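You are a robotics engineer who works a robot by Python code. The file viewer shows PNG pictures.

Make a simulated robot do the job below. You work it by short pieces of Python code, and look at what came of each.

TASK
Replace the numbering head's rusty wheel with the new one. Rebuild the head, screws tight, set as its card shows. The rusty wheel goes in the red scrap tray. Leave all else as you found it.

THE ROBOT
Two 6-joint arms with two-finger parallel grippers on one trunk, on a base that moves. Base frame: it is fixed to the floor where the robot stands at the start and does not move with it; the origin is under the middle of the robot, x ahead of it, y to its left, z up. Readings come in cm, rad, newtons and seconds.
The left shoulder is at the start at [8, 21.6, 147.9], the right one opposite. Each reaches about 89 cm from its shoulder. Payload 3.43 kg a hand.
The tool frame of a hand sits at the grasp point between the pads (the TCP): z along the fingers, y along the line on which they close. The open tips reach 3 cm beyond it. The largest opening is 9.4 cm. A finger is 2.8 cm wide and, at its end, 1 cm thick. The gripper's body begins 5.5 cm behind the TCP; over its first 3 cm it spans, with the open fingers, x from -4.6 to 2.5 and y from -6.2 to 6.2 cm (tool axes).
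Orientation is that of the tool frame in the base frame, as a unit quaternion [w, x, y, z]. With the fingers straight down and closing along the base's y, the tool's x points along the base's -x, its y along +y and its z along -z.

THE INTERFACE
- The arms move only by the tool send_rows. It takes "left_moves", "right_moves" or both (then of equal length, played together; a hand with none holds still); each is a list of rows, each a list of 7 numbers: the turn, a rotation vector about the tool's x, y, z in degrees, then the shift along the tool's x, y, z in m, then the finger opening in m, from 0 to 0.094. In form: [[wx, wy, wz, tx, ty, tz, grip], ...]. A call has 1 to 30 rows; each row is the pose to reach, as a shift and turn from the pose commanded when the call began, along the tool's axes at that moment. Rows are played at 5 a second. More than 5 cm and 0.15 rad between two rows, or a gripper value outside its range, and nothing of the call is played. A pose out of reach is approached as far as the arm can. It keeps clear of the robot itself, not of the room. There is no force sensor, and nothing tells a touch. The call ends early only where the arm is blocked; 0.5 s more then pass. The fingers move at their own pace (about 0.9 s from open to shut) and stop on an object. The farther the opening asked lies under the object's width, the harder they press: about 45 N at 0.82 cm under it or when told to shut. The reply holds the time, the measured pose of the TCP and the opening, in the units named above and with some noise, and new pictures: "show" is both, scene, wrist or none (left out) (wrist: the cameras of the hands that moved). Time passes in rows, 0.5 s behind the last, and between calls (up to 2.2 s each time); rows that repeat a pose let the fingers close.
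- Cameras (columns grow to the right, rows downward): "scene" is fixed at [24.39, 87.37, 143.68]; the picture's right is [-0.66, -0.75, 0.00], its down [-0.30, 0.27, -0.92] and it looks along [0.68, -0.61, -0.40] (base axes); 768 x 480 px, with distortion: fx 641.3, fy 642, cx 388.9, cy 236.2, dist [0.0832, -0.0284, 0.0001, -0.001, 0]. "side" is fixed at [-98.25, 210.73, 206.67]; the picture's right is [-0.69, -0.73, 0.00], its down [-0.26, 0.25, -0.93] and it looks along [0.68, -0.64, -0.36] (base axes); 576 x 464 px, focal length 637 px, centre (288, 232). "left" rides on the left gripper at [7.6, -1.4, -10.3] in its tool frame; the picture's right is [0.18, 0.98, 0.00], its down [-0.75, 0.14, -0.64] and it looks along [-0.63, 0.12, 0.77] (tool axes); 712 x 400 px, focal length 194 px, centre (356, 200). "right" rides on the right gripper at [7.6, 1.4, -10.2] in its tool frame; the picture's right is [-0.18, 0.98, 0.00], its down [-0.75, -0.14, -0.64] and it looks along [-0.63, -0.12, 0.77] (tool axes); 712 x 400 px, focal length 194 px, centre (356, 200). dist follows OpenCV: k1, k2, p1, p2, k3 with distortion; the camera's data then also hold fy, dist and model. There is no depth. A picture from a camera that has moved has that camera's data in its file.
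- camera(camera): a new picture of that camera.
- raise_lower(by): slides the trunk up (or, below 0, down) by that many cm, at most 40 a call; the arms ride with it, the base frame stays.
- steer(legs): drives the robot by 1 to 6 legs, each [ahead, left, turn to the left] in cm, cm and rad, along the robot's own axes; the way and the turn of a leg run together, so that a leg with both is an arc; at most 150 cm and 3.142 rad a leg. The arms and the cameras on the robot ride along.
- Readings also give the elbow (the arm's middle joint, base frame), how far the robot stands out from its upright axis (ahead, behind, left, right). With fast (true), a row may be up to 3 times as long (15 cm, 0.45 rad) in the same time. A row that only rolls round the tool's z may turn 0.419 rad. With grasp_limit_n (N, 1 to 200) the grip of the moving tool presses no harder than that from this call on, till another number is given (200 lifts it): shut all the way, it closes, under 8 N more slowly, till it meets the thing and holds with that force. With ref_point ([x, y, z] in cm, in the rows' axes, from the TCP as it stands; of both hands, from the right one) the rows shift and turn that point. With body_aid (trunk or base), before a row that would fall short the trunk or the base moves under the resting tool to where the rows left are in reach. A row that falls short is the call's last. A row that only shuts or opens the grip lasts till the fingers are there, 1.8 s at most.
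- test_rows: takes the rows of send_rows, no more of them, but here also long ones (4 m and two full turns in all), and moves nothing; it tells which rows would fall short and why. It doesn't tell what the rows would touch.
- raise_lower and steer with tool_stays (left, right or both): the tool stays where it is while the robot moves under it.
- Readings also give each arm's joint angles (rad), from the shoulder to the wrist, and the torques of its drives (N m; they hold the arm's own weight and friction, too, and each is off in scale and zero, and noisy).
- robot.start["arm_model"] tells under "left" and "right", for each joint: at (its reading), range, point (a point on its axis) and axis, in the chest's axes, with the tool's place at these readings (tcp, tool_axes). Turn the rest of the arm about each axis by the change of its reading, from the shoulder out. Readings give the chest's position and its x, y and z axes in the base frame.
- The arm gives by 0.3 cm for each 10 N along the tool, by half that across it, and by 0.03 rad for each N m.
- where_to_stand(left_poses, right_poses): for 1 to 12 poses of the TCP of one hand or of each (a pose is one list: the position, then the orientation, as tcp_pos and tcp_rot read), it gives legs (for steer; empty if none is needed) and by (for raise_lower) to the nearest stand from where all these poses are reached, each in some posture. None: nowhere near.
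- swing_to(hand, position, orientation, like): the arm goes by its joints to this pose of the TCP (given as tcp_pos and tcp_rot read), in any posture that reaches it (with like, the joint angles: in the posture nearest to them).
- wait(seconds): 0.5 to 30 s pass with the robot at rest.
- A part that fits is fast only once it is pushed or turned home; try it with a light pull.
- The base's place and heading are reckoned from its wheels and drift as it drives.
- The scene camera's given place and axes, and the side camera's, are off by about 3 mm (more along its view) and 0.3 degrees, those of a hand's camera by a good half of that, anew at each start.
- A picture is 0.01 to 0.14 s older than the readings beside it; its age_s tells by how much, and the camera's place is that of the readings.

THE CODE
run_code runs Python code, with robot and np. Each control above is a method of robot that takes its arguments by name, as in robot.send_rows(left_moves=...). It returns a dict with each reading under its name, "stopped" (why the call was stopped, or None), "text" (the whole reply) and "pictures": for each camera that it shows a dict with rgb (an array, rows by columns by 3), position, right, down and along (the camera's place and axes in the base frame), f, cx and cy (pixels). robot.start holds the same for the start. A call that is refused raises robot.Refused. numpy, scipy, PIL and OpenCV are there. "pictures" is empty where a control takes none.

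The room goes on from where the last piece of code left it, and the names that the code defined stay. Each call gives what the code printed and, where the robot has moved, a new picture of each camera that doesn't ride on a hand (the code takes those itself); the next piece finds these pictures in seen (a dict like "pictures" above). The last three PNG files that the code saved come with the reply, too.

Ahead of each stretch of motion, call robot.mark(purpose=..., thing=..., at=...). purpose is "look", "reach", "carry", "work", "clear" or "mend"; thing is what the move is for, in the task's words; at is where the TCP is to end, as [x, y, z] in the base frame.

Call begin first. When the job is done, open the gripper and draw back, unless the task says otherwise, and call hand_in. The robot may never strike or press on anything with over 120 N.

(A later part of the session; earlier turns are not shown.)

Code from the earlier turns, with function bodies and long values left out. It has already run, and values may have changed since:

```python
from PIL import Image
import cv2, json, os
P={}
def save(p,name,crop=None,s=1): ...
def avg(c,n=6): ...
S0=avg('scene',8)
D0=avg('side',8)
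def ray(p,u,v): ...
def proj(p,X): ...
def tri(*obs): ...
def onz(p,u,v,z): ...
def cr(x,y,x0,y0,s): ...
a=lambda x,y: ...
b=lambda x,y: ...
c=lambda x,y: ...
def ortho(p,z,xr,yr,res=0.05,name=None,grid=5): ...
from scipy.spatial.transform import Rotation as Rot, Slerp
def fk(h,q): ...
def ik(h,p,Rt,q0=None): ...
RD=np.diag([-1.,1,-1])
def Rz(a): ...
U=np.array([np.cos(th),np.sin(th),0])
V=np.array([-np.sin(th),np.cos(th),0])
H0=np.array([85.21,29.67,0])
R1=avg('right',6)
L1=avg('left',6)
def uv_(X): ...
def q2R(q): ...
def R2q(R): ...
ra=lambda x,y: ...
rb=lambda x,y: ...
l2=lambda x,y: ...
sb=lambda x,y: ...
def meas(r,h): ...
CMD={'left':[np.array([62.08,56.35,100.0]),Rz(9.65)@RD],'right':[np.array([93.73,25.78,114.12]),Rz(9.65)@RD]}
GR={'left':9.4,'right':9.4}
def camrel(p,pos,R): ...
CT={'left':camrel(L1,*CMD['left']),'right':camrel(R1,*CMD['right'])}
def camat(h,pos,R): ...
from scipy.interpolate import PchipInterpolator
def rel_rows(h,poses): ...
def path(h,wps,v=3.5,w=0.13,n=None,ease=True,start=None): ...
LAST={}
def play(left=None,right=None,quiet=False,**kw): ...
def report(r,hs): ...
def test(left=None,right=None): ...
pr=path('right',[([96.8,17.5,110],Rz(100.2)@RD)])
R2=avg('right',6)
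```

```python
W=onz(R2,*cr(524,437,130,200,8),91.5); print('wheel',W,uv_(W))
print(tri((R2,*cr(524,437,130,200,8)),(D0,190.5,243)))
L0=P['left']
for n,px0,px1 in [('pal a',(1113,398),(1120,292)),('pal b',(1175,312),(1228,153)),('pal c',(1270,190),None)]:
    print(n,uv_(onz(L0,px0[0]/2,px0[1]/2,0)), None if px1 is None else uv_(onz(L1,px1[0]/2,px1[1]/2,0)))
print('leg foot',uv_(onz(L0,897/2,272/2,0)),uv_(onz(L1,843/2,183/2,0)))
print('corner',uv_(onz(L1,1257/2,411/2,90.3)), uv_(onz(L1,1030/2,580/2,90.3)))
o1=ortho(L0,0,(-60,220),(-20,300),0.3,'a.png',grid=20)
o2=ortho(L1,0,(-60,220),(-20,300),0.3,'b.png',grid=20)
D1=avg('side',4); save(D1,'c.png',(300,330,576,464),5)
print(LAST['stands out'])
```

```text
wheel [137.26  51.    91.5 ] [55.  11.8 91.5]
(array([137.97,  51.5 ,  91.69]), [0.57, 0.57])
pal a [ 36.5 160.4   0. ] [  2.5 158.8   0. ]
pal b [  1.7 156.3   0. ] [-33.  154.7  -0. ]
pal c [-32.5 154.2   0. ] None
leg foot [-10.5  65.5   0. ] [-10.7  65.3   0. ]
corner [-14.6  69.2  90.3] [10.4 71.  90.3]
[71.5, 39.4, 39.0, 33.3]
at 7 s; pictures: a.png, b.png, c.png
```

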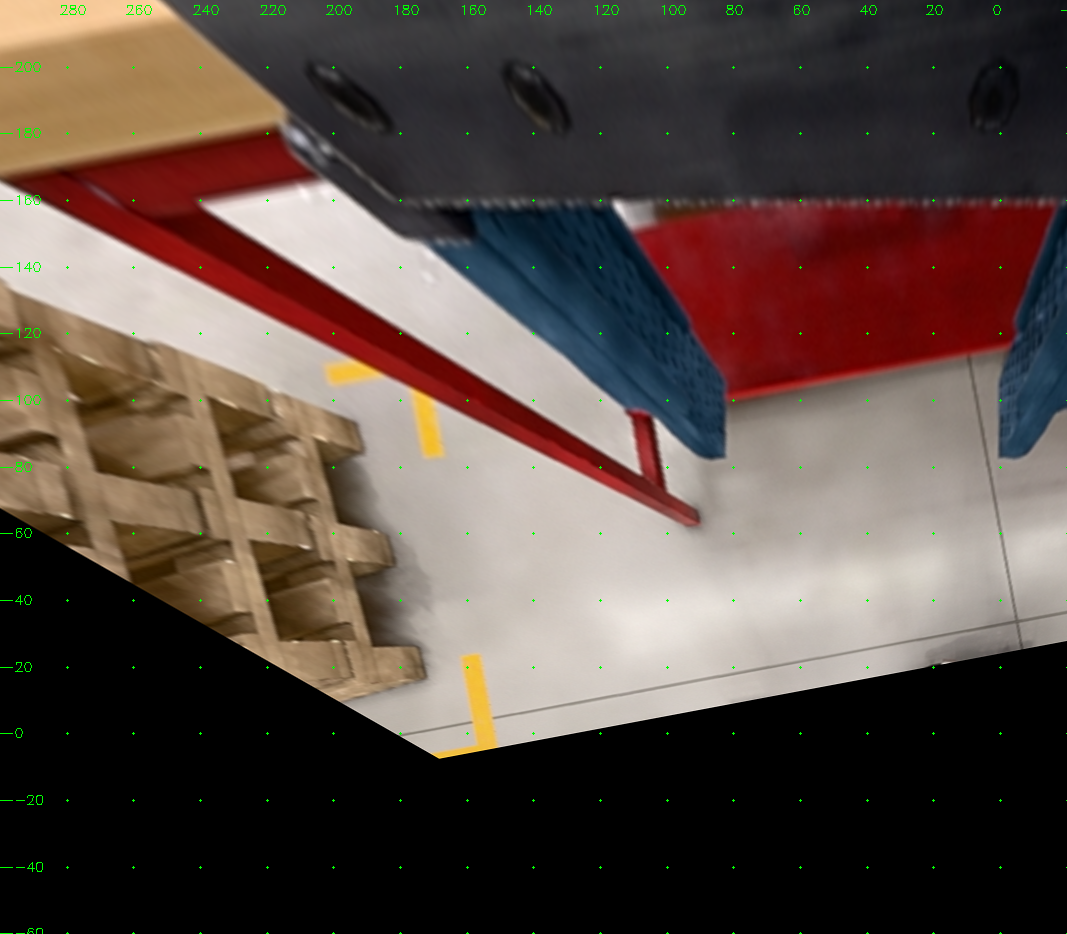

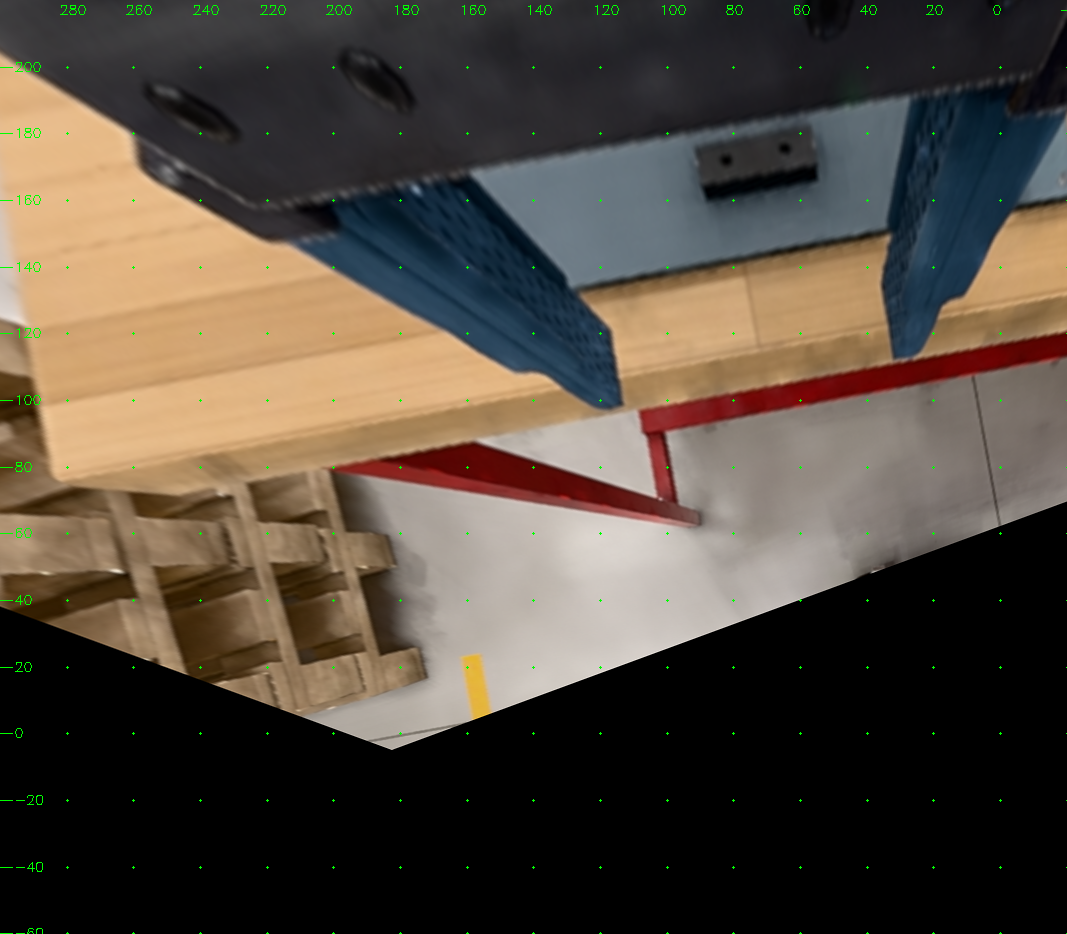

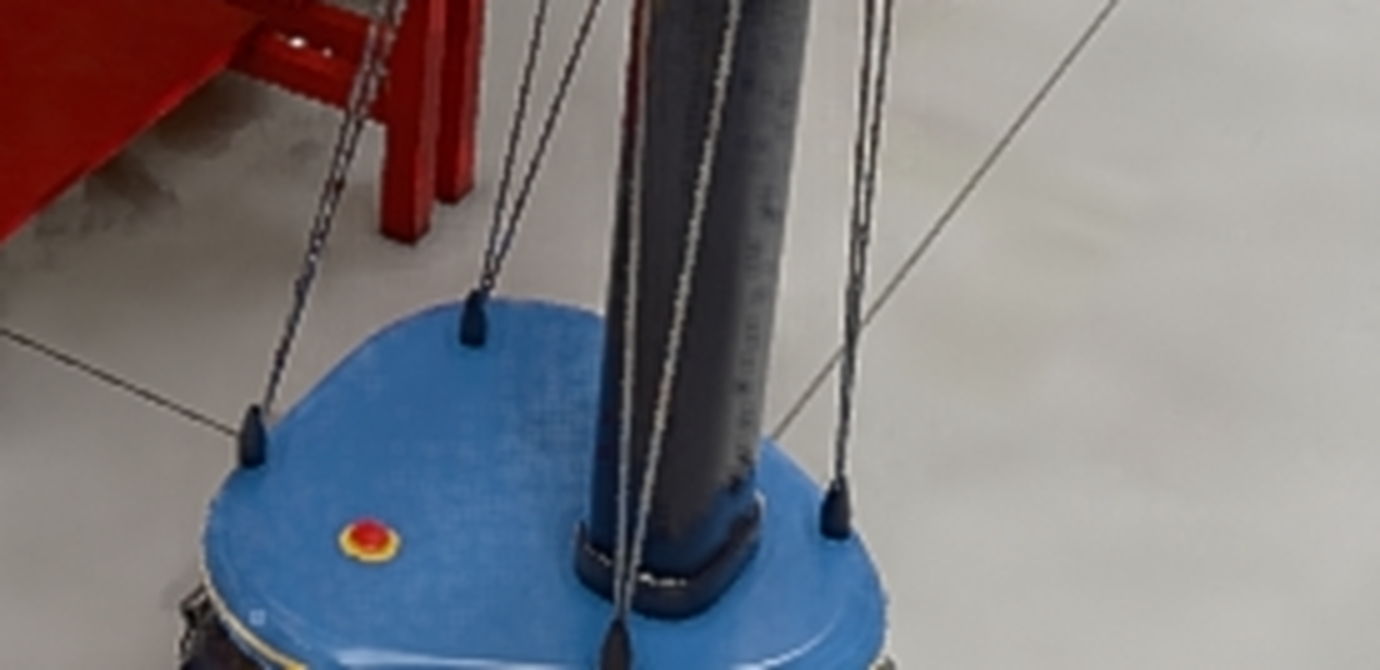

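```python
def B(u,v,z): return H0+u*U+v*V+np.array([0,0,z])
for n,px in [('front leg',(572/2.6,130+868/2.6)),('mid leg1',(299/2.6,130+861/2.6)),('mid leg2',(272/2.6,130+842/2.6)),('far leg',(62/2.6,130+708/2.6))]:
    print(n,uv_(onz(D0,*px,0)))
def draw(p,lines,name,s=2):
    im=cv2.resize(p['rgb'],None,fx=s,fy=s,interpolation=cv2.INTER_CUBIC)
    for pts,col in lines:
        pts=np.array(pts,float); X=np.concatenate([np.linspace(pts[i],pts[i+1],30) for i in range(len(pts)-1)])
        ok=(X-p['position'])@p['along']>1
        uv=((proj(p,X[ok]).reshape(-1,2)+0.5)*s-0.5)
        cv2.polylines(im,[np.round(uv*8).astype(np.int32)],False,col,1,cv2.LINE_AA,3)
    Image.fromarray(im).save(name); return im
lane=[([B(-90,74,0),B(85,74,0),B(85,141,0),B(-90,141,0)],(0,255,0))]
draw(D1,lane,'a.png'); draw(L1,lane,'b.png'); draw(L0,lane,'c.png')
def Rtilt(head,t,roll=0):
    # hand heading (deg, base), tilt t from straight down toward the heading; camera on the near side for roll 0
    return Rz(head)@Rot.from_euler('y',-t,degrees=True).as_matrix()@RD@Rz(roll)
print(Rtilt(0,30).round(2))
for t in (20,30,40):
  for cz in (118,125,132):
    R=Rtilt(-88,t); tip=np.array([11,-95.2,91.3]); tcp=tip-2.2*R[:,2]
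    print(t,cz,ik('right',tcp-[0,0,cz],R,[1.5,1,0,.5,0,-1,0]))
```

```text
front leg [17.4 39.3  0. ]
mid leg1 [57.9 67.   0. ]
mid leg2 [65.9 66.7 -0. ]
far leg [132.7  66.4   0. ]
[[-0.87  0.    0.5 ]
 [ 0.    1.    0.  ]
 [-0.5   0.   -0.87]]
20 118 (array([ 1.529,  1.146,  0.   ,  0.734, -0.003, -1.532,  0.007]), 0.0)
20 125 (array([ 1.529,  1.099,  0.   ,  0.613, -0.003, -1.363,  0.007]), 0.0)
20 132 (array([ 1.529,  1.182,  0.   ,  0.218, -0.003, -1.043,  0.008]), 0.243)
30 118 (array([ 1.528,  0.974,  0.   ,  1.039, -0.004, -1.49 ,  0.007]), 0.0)
30 125 (array([ 1.528,  0.907,  0.   ,  0.949, -0.004, -1.332,  0.007]), 0.0)
30 132 (array([ 1.528,  0.884,  0.   ,  0.772, -0.004, -1.133,  0.008]), 0.0)
40 118 (array([ 1.528,  0.841,  0.   ,  1.232, -0.005, -1.376,  0.007]), 0.0)
40 125 (array([ 1.528,  0.771,  0.   ,  1.139, -0.006, -1.212,  0.008]), 0.0)
40 132 (array([ 1.528,  0.739,  0.   ,  0.978, -0.006, -1.019,  0.009]), 0.0)
at 7 s; pictures: a.png, b.png, c.png
```

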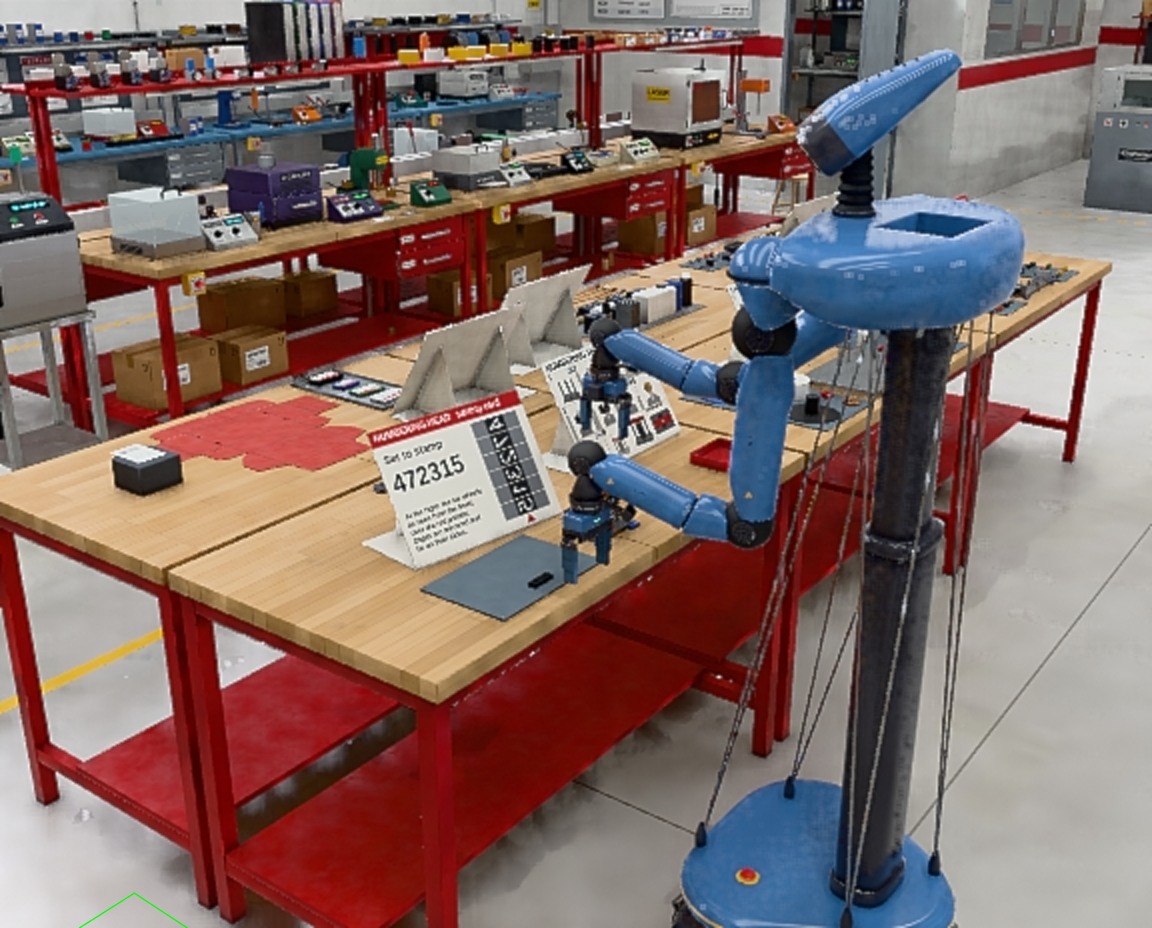

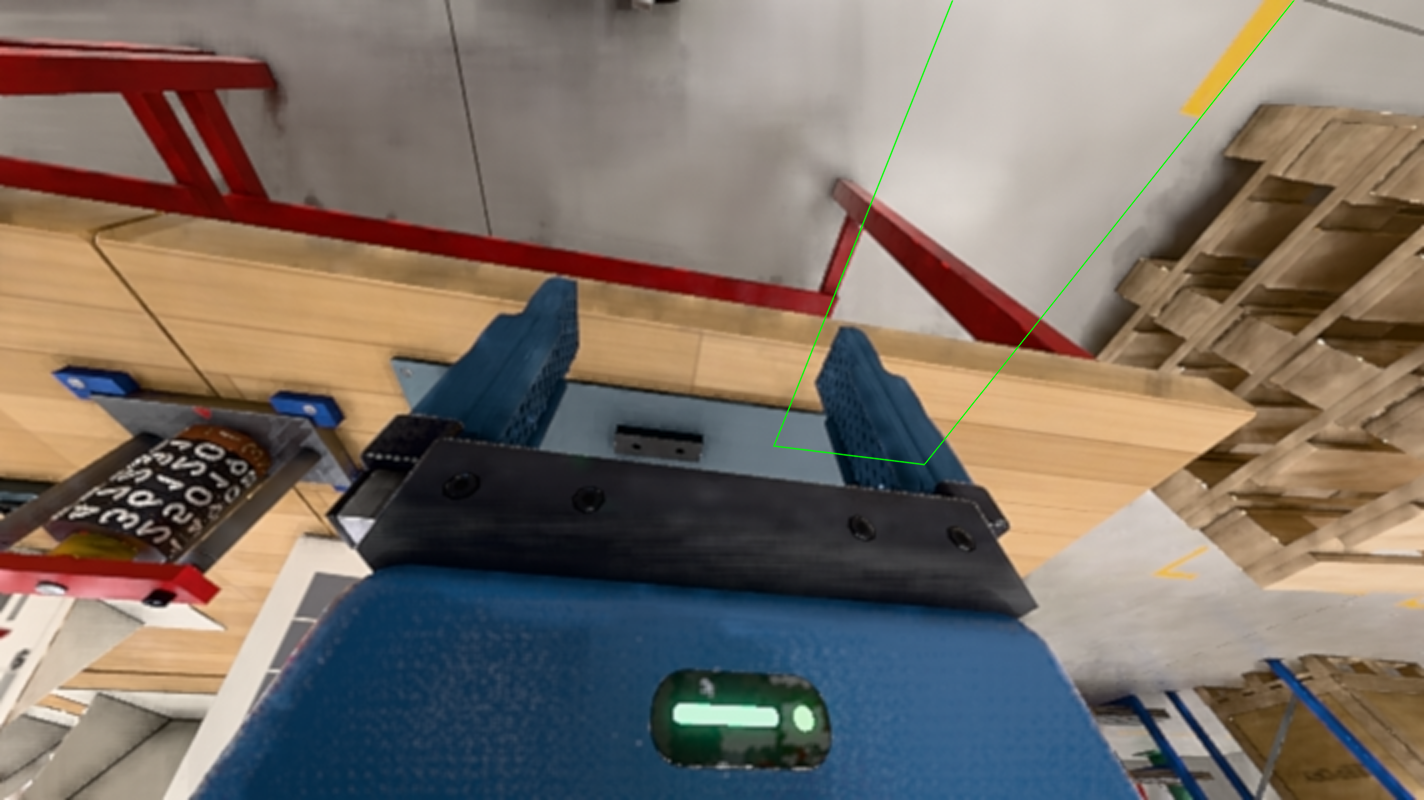

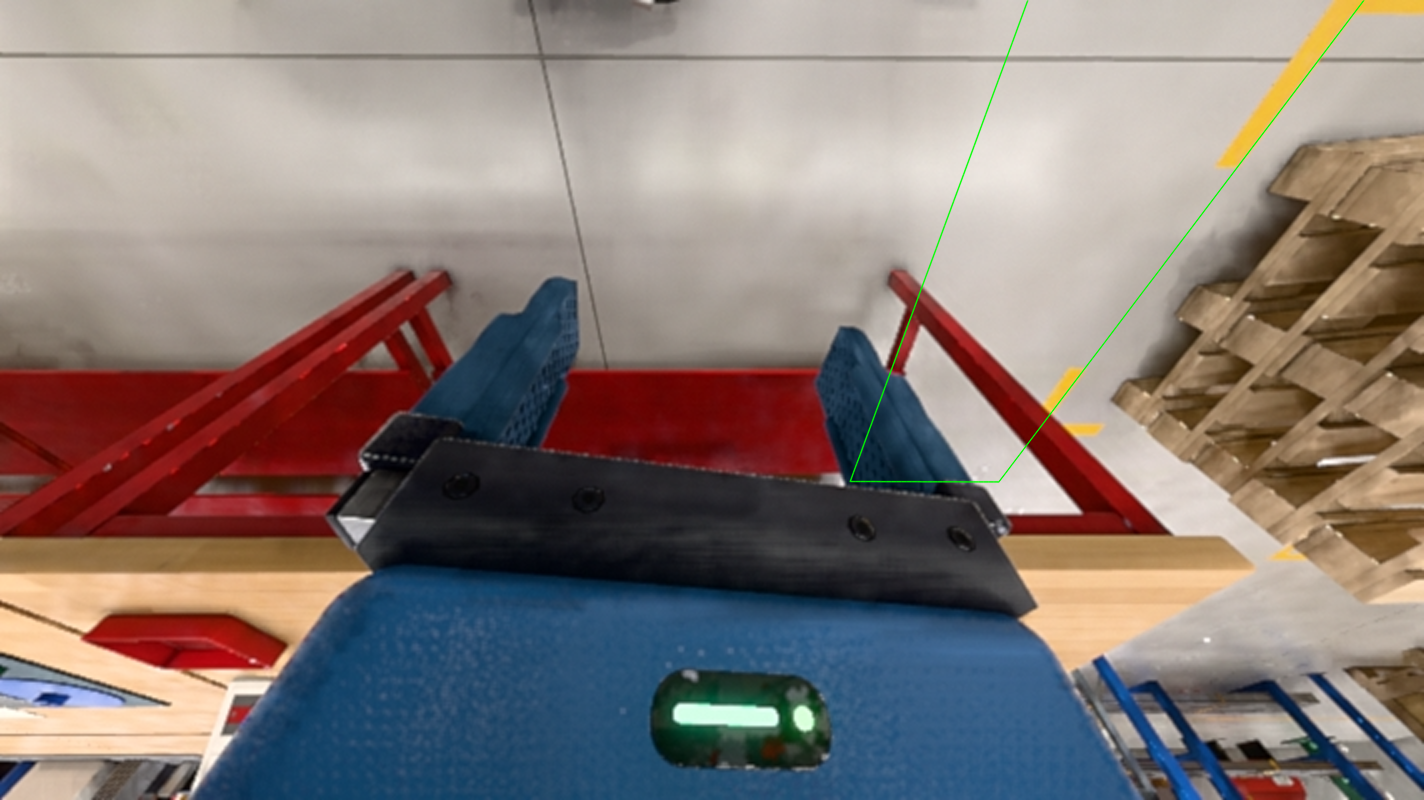

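```python
def sync(r,hs=('left','right')):
    for h in hs: CMD[h]=list(meas(r,h))
robot.mark(purpose="reach",thing="new wheel",at=[76.9,127.9,110])
r=robot.steer(legs=[[-0.5,112,0.007]]); LAST.update(r); sync(r)
print(r['text'])
R3=avg('right',3); L3=avg('left',3)
lane=[([B(-90,76.7,0),B(85,76.7,0),B(85,143.3,0),B(-90,143.3,0)],(0,255,0)),([B(-14,0,90.3),B(-14,70,90.3),B(60,70,90.3)],(0,255,255))]
draw(R3,lane,'a.png'); draw(L3,lane,'b.png');
```

```text
time_s: 13.4
left_tcp_pos: [43.17, 163.96, 99.94]
left_tcp_rot: [-0.001, -0.092, 0.996, 0.0]
left_gripper_width: 9.39
left_joint angles: [0.363, -0.073, 0.0, 2.047, 0.0, -1.972, -0.363]
left_joint torques: [-0.01, 6.2, -0.05, 7.06, 0.02, -0.07, 0.05]
left_elbow: [16.86, 148.0, 111.51]
right_tcp_pos: [78.53, 125.72, 109.89]
right_tcp_rot: [0.003, 0.771, -0.637, 0.001]
right_gripper_width: 9.39
right_joint angles: [-0.18, 0.735, 0.0, 1.169, -0.003, -1.908, -1.396]
right_joint torques: [0.33, 19.61, -0.41, 5.69, -0.21, 0.16, -0.04]
right_elbow: [49.37, 114.29, 123.47]
trunk travel left (down, up): [-81.1, 2.9]
robot x, y, heading: [12.33, 124.5, 0.178]
stands out: [71.5, 39.4, 39.1, 35.7]
chest position: [12.14, 124.83, 148.03]
chest axes: [[0.9832, 0.1826, -0.0004], [-0.1826, 0.9832, -0.0014], [0.0001, 0.0014, 1.0]]
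at 13 s; pictures: scene, side, a.png, b.png
```

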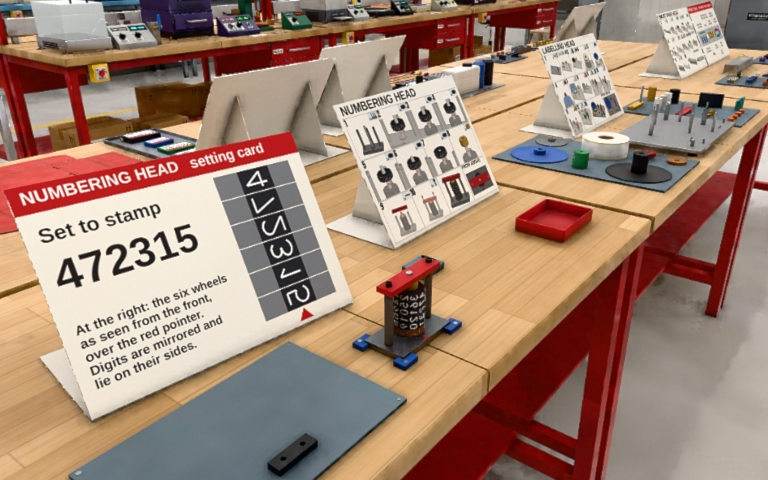

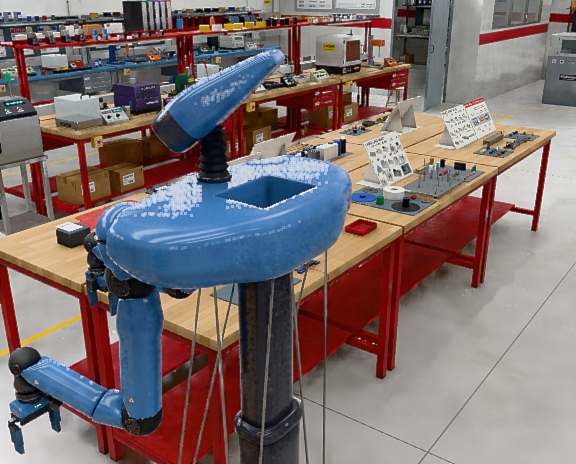

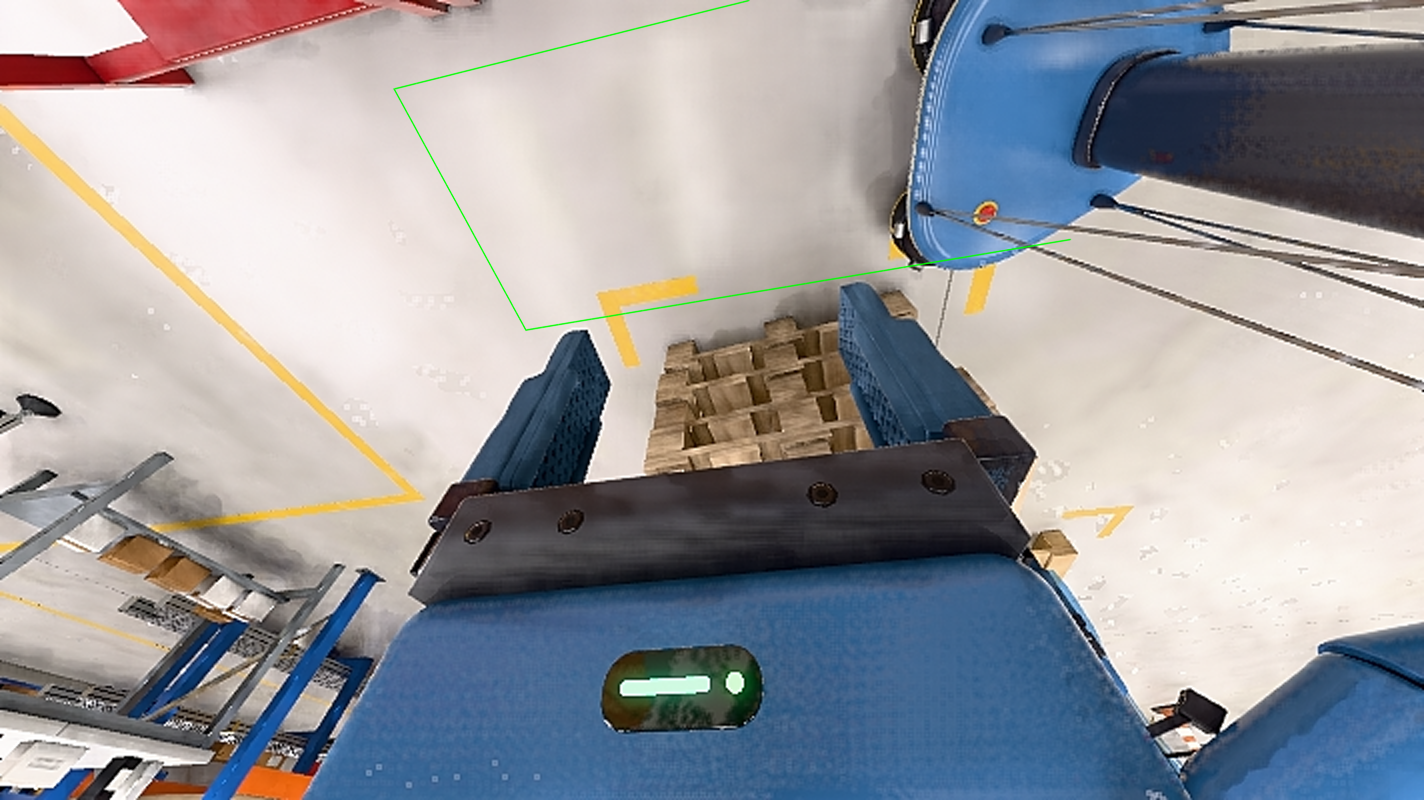

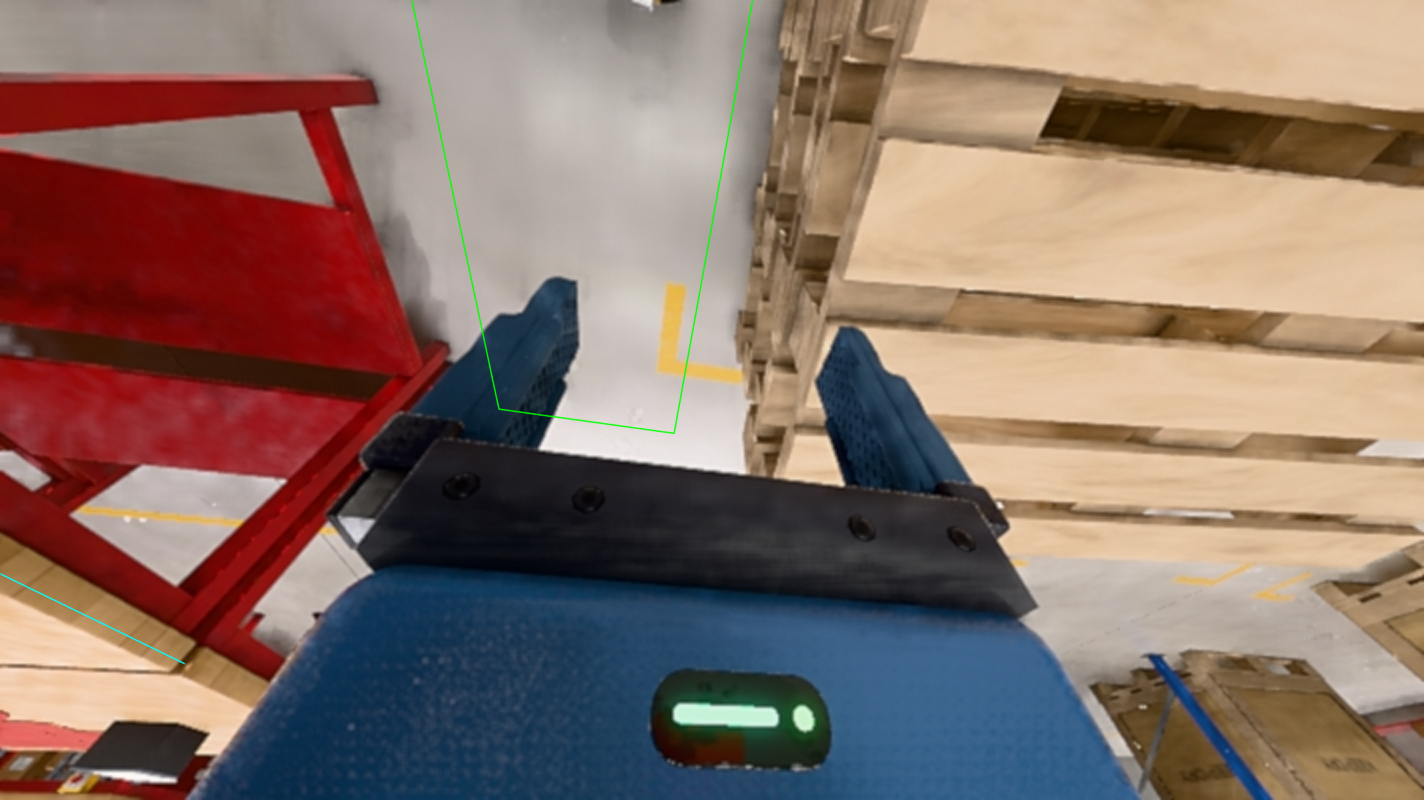

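```python
print('robot',uv_(np.array([12.33,124.5,0])))
print('front leg',uv_(onz(L3,376/2,78/2,0)),uv_(onz(L3,378/2,103/2,0)),'mid leg',uv_(onz(L3,447/2,345/2,0)),uv_(onz(R3,478/2,3/2,0)),'far leg',uv_(onz(R3,192/2,84/2,0)))
print('seam corner',uv_(onz(L3,176/2,671/2,90.3)))
print('pallet',uv_(onz(R3,693/2,340/2,0)),uv_(onz(R3,793/2,317/2,0)),uv_(onz(R3,903/2,291/2,0)))
print('pallet top edge',[uv_(onz(L3,905/2,60/2,z)) for z in (58,72,86)],[uv_(onz(L3,790/2,470/2,z)) for z in (58,72,86)])
print('wheel of base', uv_(onz(R3,891/2,222/2,8)), uv_(onz(R3,912/2,30/2,8)))
```

```text
robot [-54.9 106.2   0. ]
front leg [-10.7  65.6   0. ] [-6.  64.5  0. ] mid leg [59.  64.5  0. ] [56.9 67.   0. ] far leg [131.9  67.6   0. ]
seam corner [64.9 66.1 90.3]
pallet [ 28.1 157.9   0. ] [ -7.3 155.    0. ] [-43.1 151.8   0. ]
pallet top edge [array([-30.1, 156.9,  58. ]), array([-28.8, 151.8,  72. ]), array([-27.5, 146.8,  86. ])] [array([ 33.3, 165.6,  58. ]), array([ 17.6, 158.3,  72. ]), array([  2. , 150.9,  86. ])]
wheel of base [-33.7 126.4   8. ] [-33.7  87.9   8. ]
at 13 s; pictures: none, as the robot has not moved
```

```python
robot.mark(purpose="reach",thing="new wheel",at=[175.5,145.5,110])
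r=robot.steer(legs=[[99,2,0]]); LAST.update(r); sync(r)
print(r['text'])
R4=avg('right',3); L4=avg('left',3)
print('robot',uv_(np.array([*r['robot x, y, heading'][:2],0])))
draw(R4,lane,'a.png'); draw(L4,lane,'b.png');
```

```text
time_s: 23.0
left_tcp_pos: [138.79, 183.8, 100.1]
left_tcp_rot: [0.0, -0.095, 0.995, 0.001]
left_gripper_width: 9.39
left_joint angles: [0.361, -0.073, 0.0, 2.047, -0.002, -1.972, -0.363]
left_joint torques: [0.07, 6.42, -0.16, 7.13, -0.01, -0.03, 0.02]
left_elbow: [112.68, 167.52, 111.43]
right_tcp_pos: [174.28, 145.72, 109.89]
right_tcp_rot: [0.002, 0.772, -0.635, 0.001]
right_gripper_width: 9.39
right_joint angles: [-0.18, 0.735, 0.0, 1.169, -0.002, -1.908, -1.396]
right_joint torques: [-0.1, 19.52, -0.5, 5.21, -0.24, 0.31, 0.0]
right_elbow: [144.84, 134.65, 123.48]
trunk travel left (down, up): [-81.1, 2.9]
robot x, y, heading: [107.81, 144.69, 0.187]
stands out: [71.5, 39.8, 39.0, 35.6]
chest position: [107.97, 144.44, 147.89]
chest axes: [[0.9824, 0.1868, 0.0003], [-0.1868, 0.9824, 0.0], [-0.0003, 0.0, 1.0]]
robot [ 42.6 109.2   0. ]
at 23 s; pictures: scene, side, a.png, b.png
```

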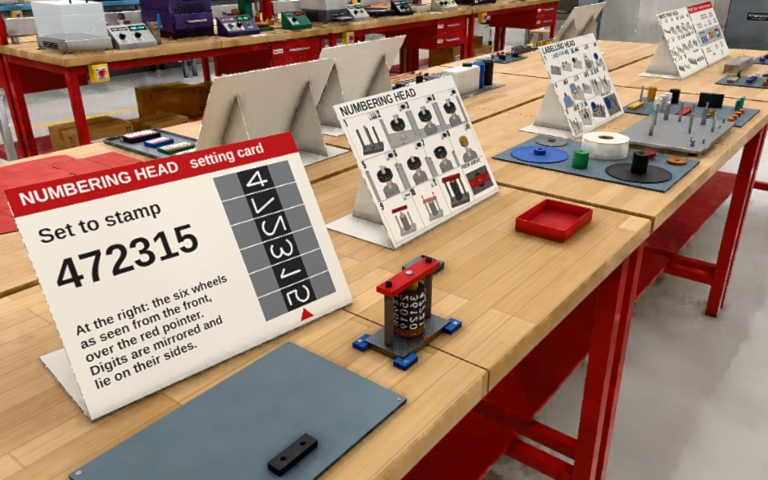

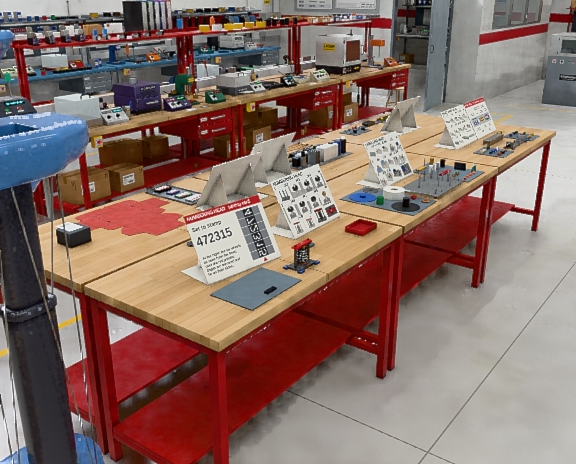

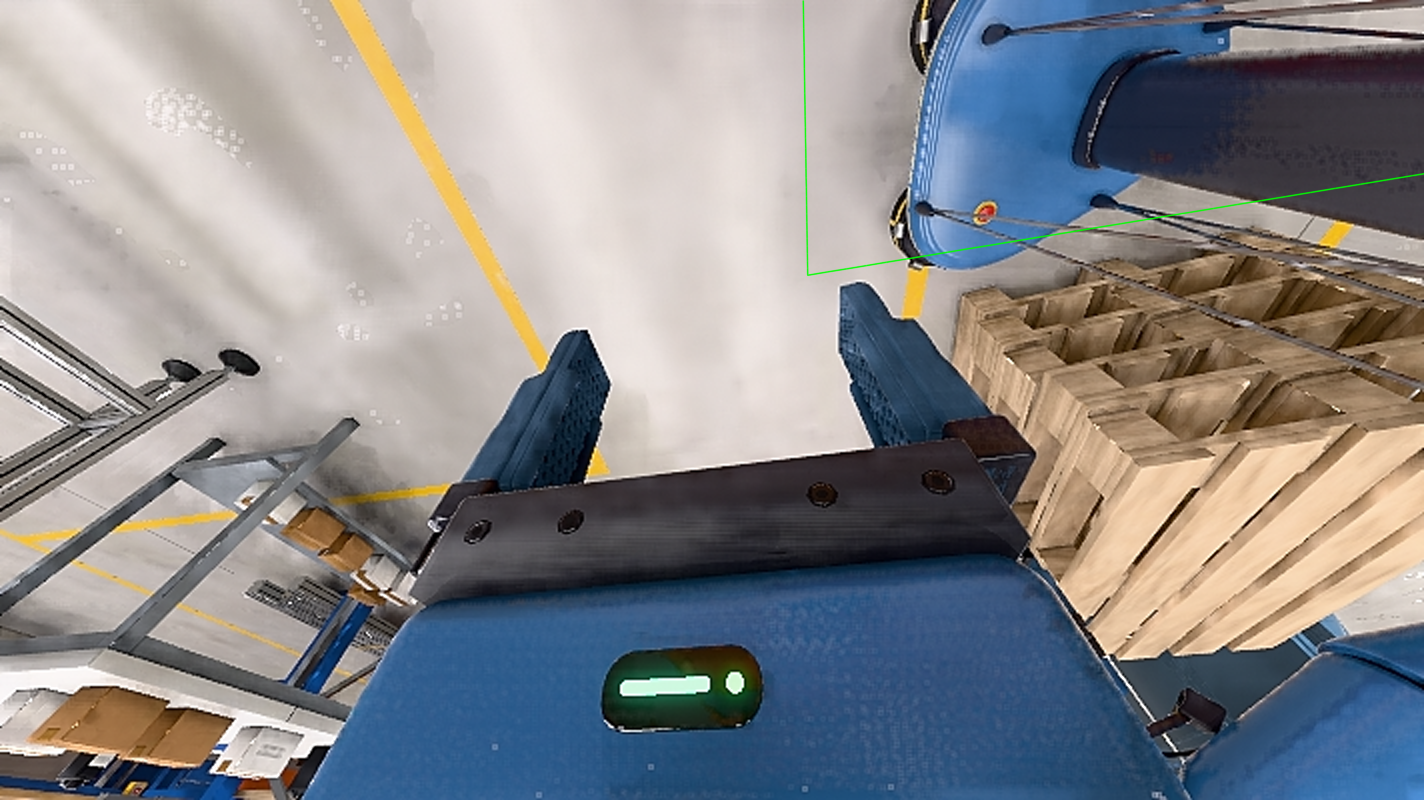

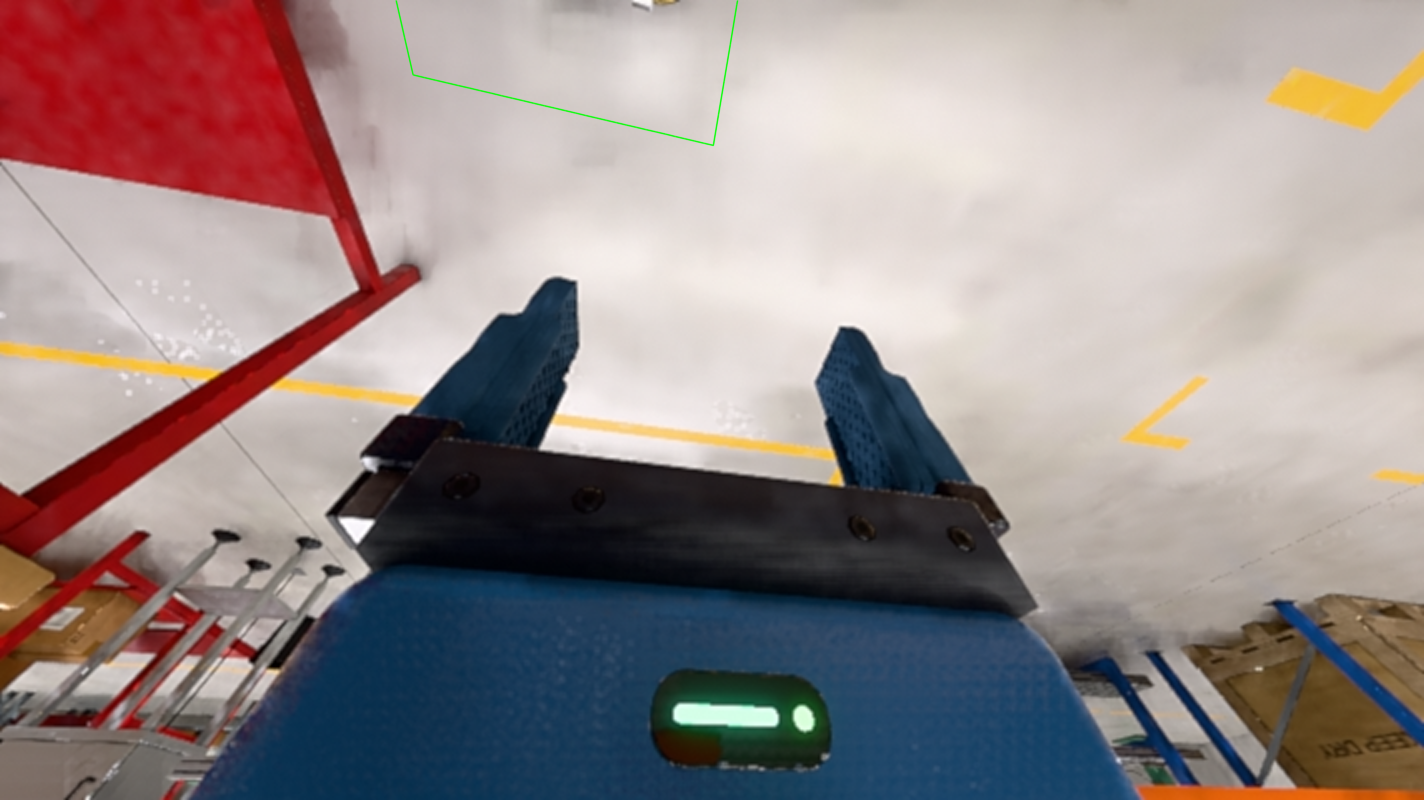

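```python
def plane_view(p,O,e1,e2,r1,r2,res=0.02,grid=1,name=None,interp=cv2.INTER_CUBIC,rgb=None):
    a1=np.arange(r1[0],r1[1],res); a2=np.arange(r2[0],r2[1],res)
    A2,A1=np.meshgrid(a2,a1,indexing='ij')
    X=np.array(O,float)+A1[...,None]*np.array(e1)+A2[...,None]*np.array(e2)
    uv=proj(p,X.reshape(-1,3)).reshape(*A1.shape,2).astype(np.float32)
    im=cv2.remap(p['rgb'] if rgb is None else rgb,uv[...,0],uv[...,1],interp)
    if grid:
        for x in np.arange(np.ceil(r1[0]/grid)*grid,r1[1],grid):
            j=int(round((x-r1[0])/res)); cv2.putText(im,'%g'%round(x,2),(j-6,12),0,0.4,(0,255,0),1)
            for y in np.arange(np.ceil(r2[0]/grid)*grid,r2[1],grid):
                i=int(round((y-r2[0])/res)); cv2.circle(im,(j,i),1,(0,255,0),-1)
        for y in np.arange(np.ceil(r2[0]/grid)*grid,r2[1],grid):
            i=int(round((y-r2[0])/res)); cv2.putText(im,'%g'%round(y,2),(2,i+4),0,0.4,(0,255,0),1)
    if name: Image.fromarray(im).save(name)
    return im
def toolcam(h,p): c=dict(CT[h]); c['rgb']=p['rgb']; return c
gam=lambda im,g=0.6:(255*(im/255.)**g).astype(np.uint8)
tc=toolcam('right',R4); tc['rgb']=gam(tc['rgb'])
ims=[plane_view(tc,[0,y,0],[1,0,0],[0,0,1],(-4,4),(-7,5),0.015) for y in (-4.7,4.7)]
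ims.append(plane_view(tc,[1.4,0,0],[0,1,0],[0,0,1],(2,9),(-7,5),0.015))
Image.fromarray(np.hstack(ims)).save('a.png')
W=np.array([137.6,51.2,90.9])
hd=-77.5; Rg=Rtilt(hd,35)
pre=W-2.0*Rg[:,2]+np.array([0,0,8.])-4*np.array([np.cos(np.radians(hd)),np.sin(np.radians(hd)),0])
def chest(r): return np.array(r['chest position']),np.array(r['chest axes']).T
def ikb(h,p,R,q0=None,dz=0):
    c,A=chest(LAST); return ik(h,A.T@(np.array(p)-c-[0,0,dz]),A.T@R,q0)
def fkb(h,q):
    c,A=chest(LAST); p,R,pts=fk(h,q); return c+A@p,A@R,[c+A@x for x in pts]
q1,e=ikb('right',pre+[0,0,22],Rg,[1.5,1,0,.5,0,-1,0]); print(pre,q1,e, ikb('right',W-2*Rg[:,2],Rg,q1,-22))
q0=np.array(LAST['right_joint angles'])
def jpath(h,q0,q1,n=8,g=None):
    out=[]
    for s in np.linspace(0,1,n+1)[1:]:
        p,R,_=fkb(h,q0+(q1-q0)*s); out.append((p,R,None if g is None else GR[h]+(g-GR[h])*s))
    return out
wps=jpath('right',q0,q1,8,7.0); wps[-1]=(pre+[0,0,22],Rg,7.0)
for w in wps: print(uv_(w[0]))
pr=path('right',wps,v=4.6,w=0.14); print(len(pr))
```

```text
[136.48595222  56.2251448  100.53830409] [ 1.516  0.84   0.     1.259 -0.015 -1.489  0.021] 0.0 (array([ 1.518,  0.91 ,  0.   ,  0.862, -0.015, -1.161,  0.024]), 0.0)
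[110.8  86.  111.1]
[110.8  73.1 112.4]
[107.9  60.  113.8]
[102.1  47.7 115.3]
[ 93.5  36.6 116.9]
[ 82.5  27.5 118.7]
[ 69.6  20.8 120.5]
[ 55.2  17.1 122.5]
26
at 23 s; pictures: a.png
```

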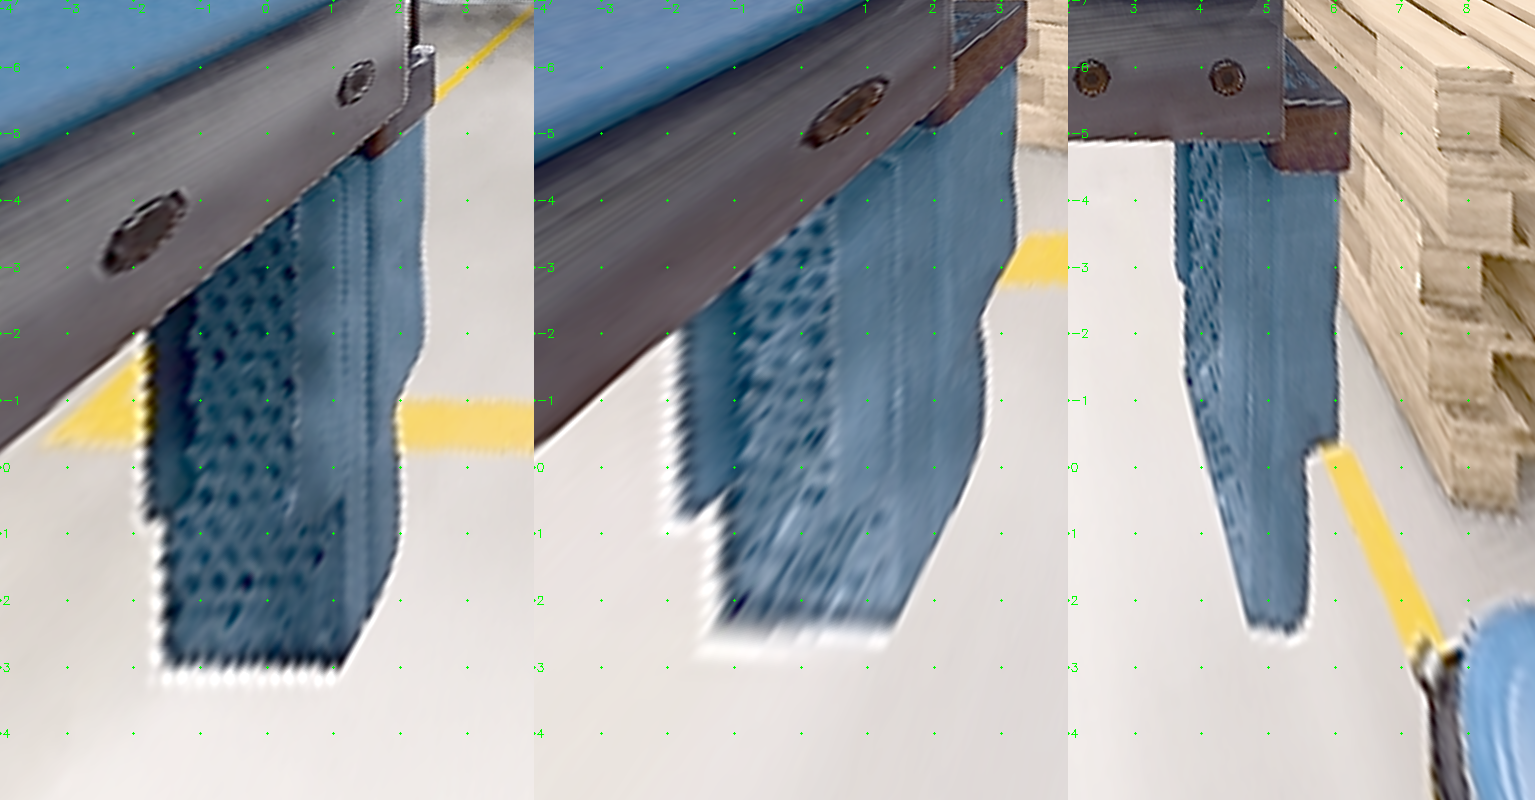

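```python
test(right=pr)
robot.mark(purpose="reach",thing="new wheel",at=[float(x) for x in pre.round(1)])
r=play(right=pr)
if not r['stopped']:
    r=robot.raise_lower(by=-21); LAST.update(r); sync(r); report(r,['right'])
R5=avg('right',6); save(R5,'a.png',s=2)
```

```text
every row is in reach
right t 28.9 pos [136.64  56.14 122.52] err [ 0.15 -0.09 -0.02] rot err [ 0.1 -0.  -0.1] grip 7.01 
   q [1.515, 0.845, 0.0, 1.253, -0.016, -1.489, 0.024] tau [-0.26, 20.44, -0.53, 5.78, -0.32, 0.93, -0.08] chest z 147.78
right t 32.0 pos [136.63  56.25 101.63] err [0. 0. 0.] rot err [0. 0. 0.] grip 7.01 
   q [1.515, 0.843, 0.0, 1.253, -0.016, -1.487, 0.024] tau [1.05, 20.81, -0.24, 6.13, -0.1, 0.95, -0.12] chest z 126.98
at 32 s; pictures: scene, side, a.png
```

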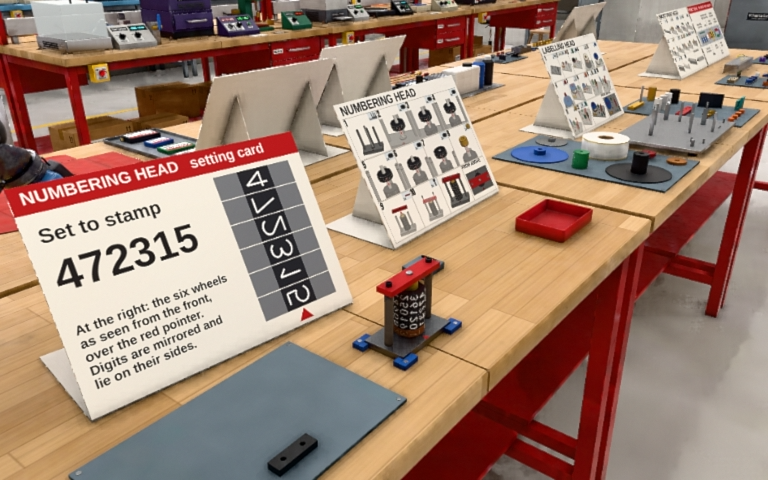

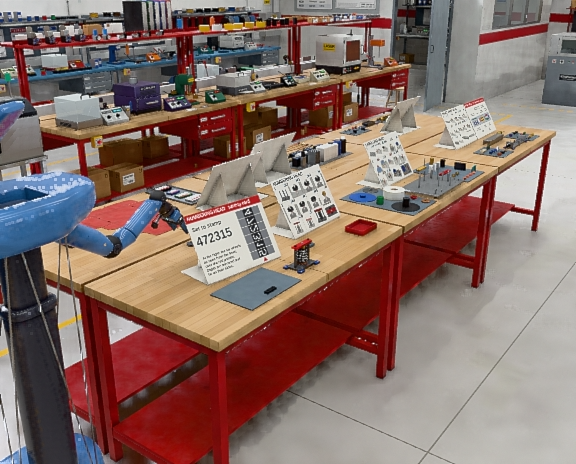

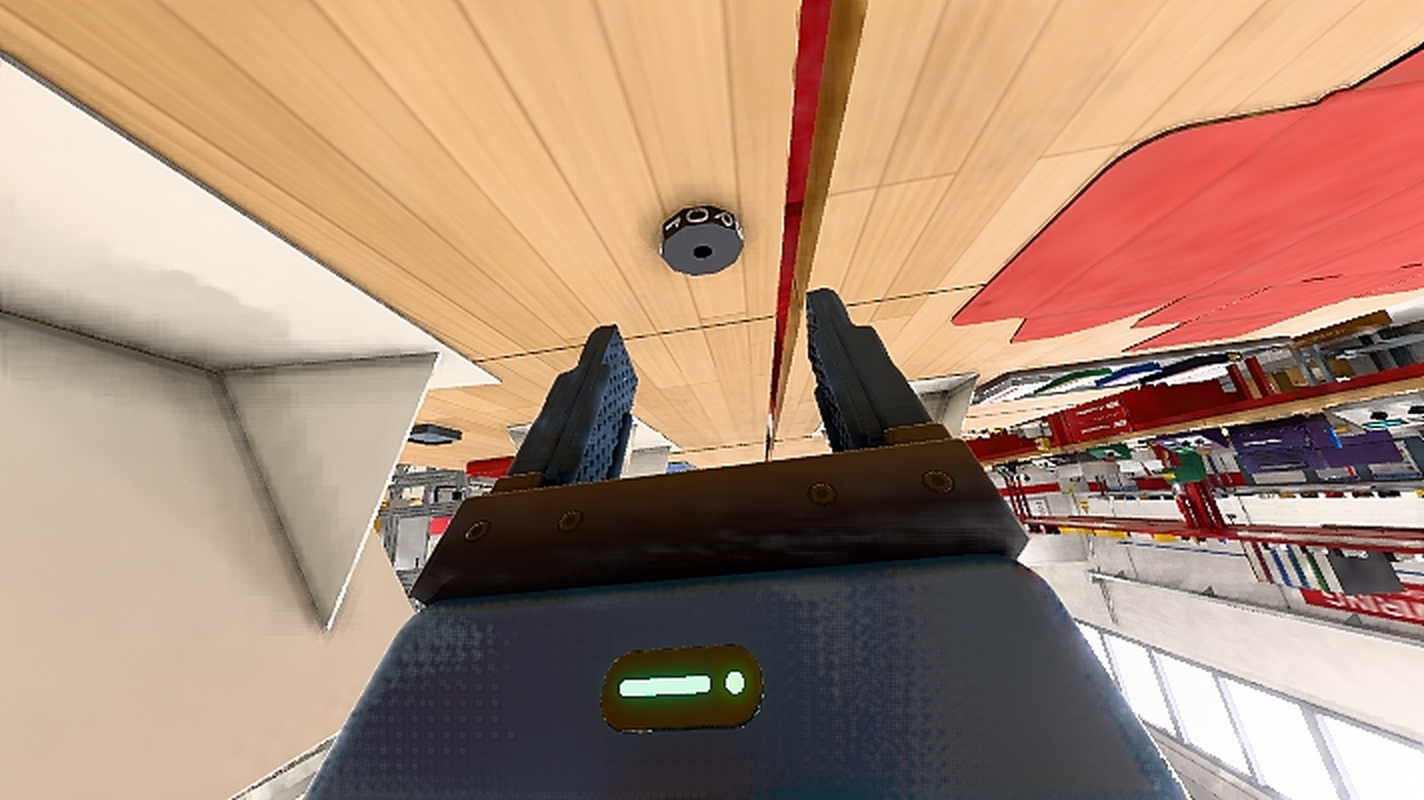

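```python
Image.fromarray(gam(R5['rgb'],0.7)).crop((320,92,384,146)).resize((64*16,54*16),Image.LANCZOS).save('a.png')
# bench height from R1/R2 by plane sweep
def gray(im): return cv2.cvtColor(im,cv2.COLOR_RGB2GRAY).astype(np.float32)
def hp(g,s=12): return g-cv2.GaussianBlur(g,(0,0),s)
for z in np.arange(89.6,91.3,0.2):
    A=hp(gray(plane_view(R1,B(0,0,z),U,V,(2,16),(-14,-4),0.05,grid=0))); C=hp(gray(plane_view(R2,B(0,0,z),U,V,(2,16),(-14,-4),0.05,grid=0)))
    print(round(z,1),np.round(cv2.phaseCorrelate(A,C)[0],1)*0.05,end=' | ')
w=dict(R5); w['rgb']=gam(R5['rgb'],0.7)
X=onz(R5,702.5/2-.25,251.5/2-.25,91.5); print(X)
plane_view(w,X,U,V,(-4,4),(-4,5),0.01,name='b.png');
```

```text
89.6 [-0.685 -0.125] | 89.8 [-0.595 -0.025] | 90.0 [-0.485 -0.14 ] | 90.2 [-0.515  0.03 ] | 90.4 [-0.645 -0.42 ] | 90.6 [-0.385 -0.   ] | 90.8 [-0.36  -0.035] | 91.0 [-0.285  0.005] | 91.2 [-0.035  0.01 ] | [137.61  49.69  91.5 ]
at 32 s; pictures: a.png, b.png
```

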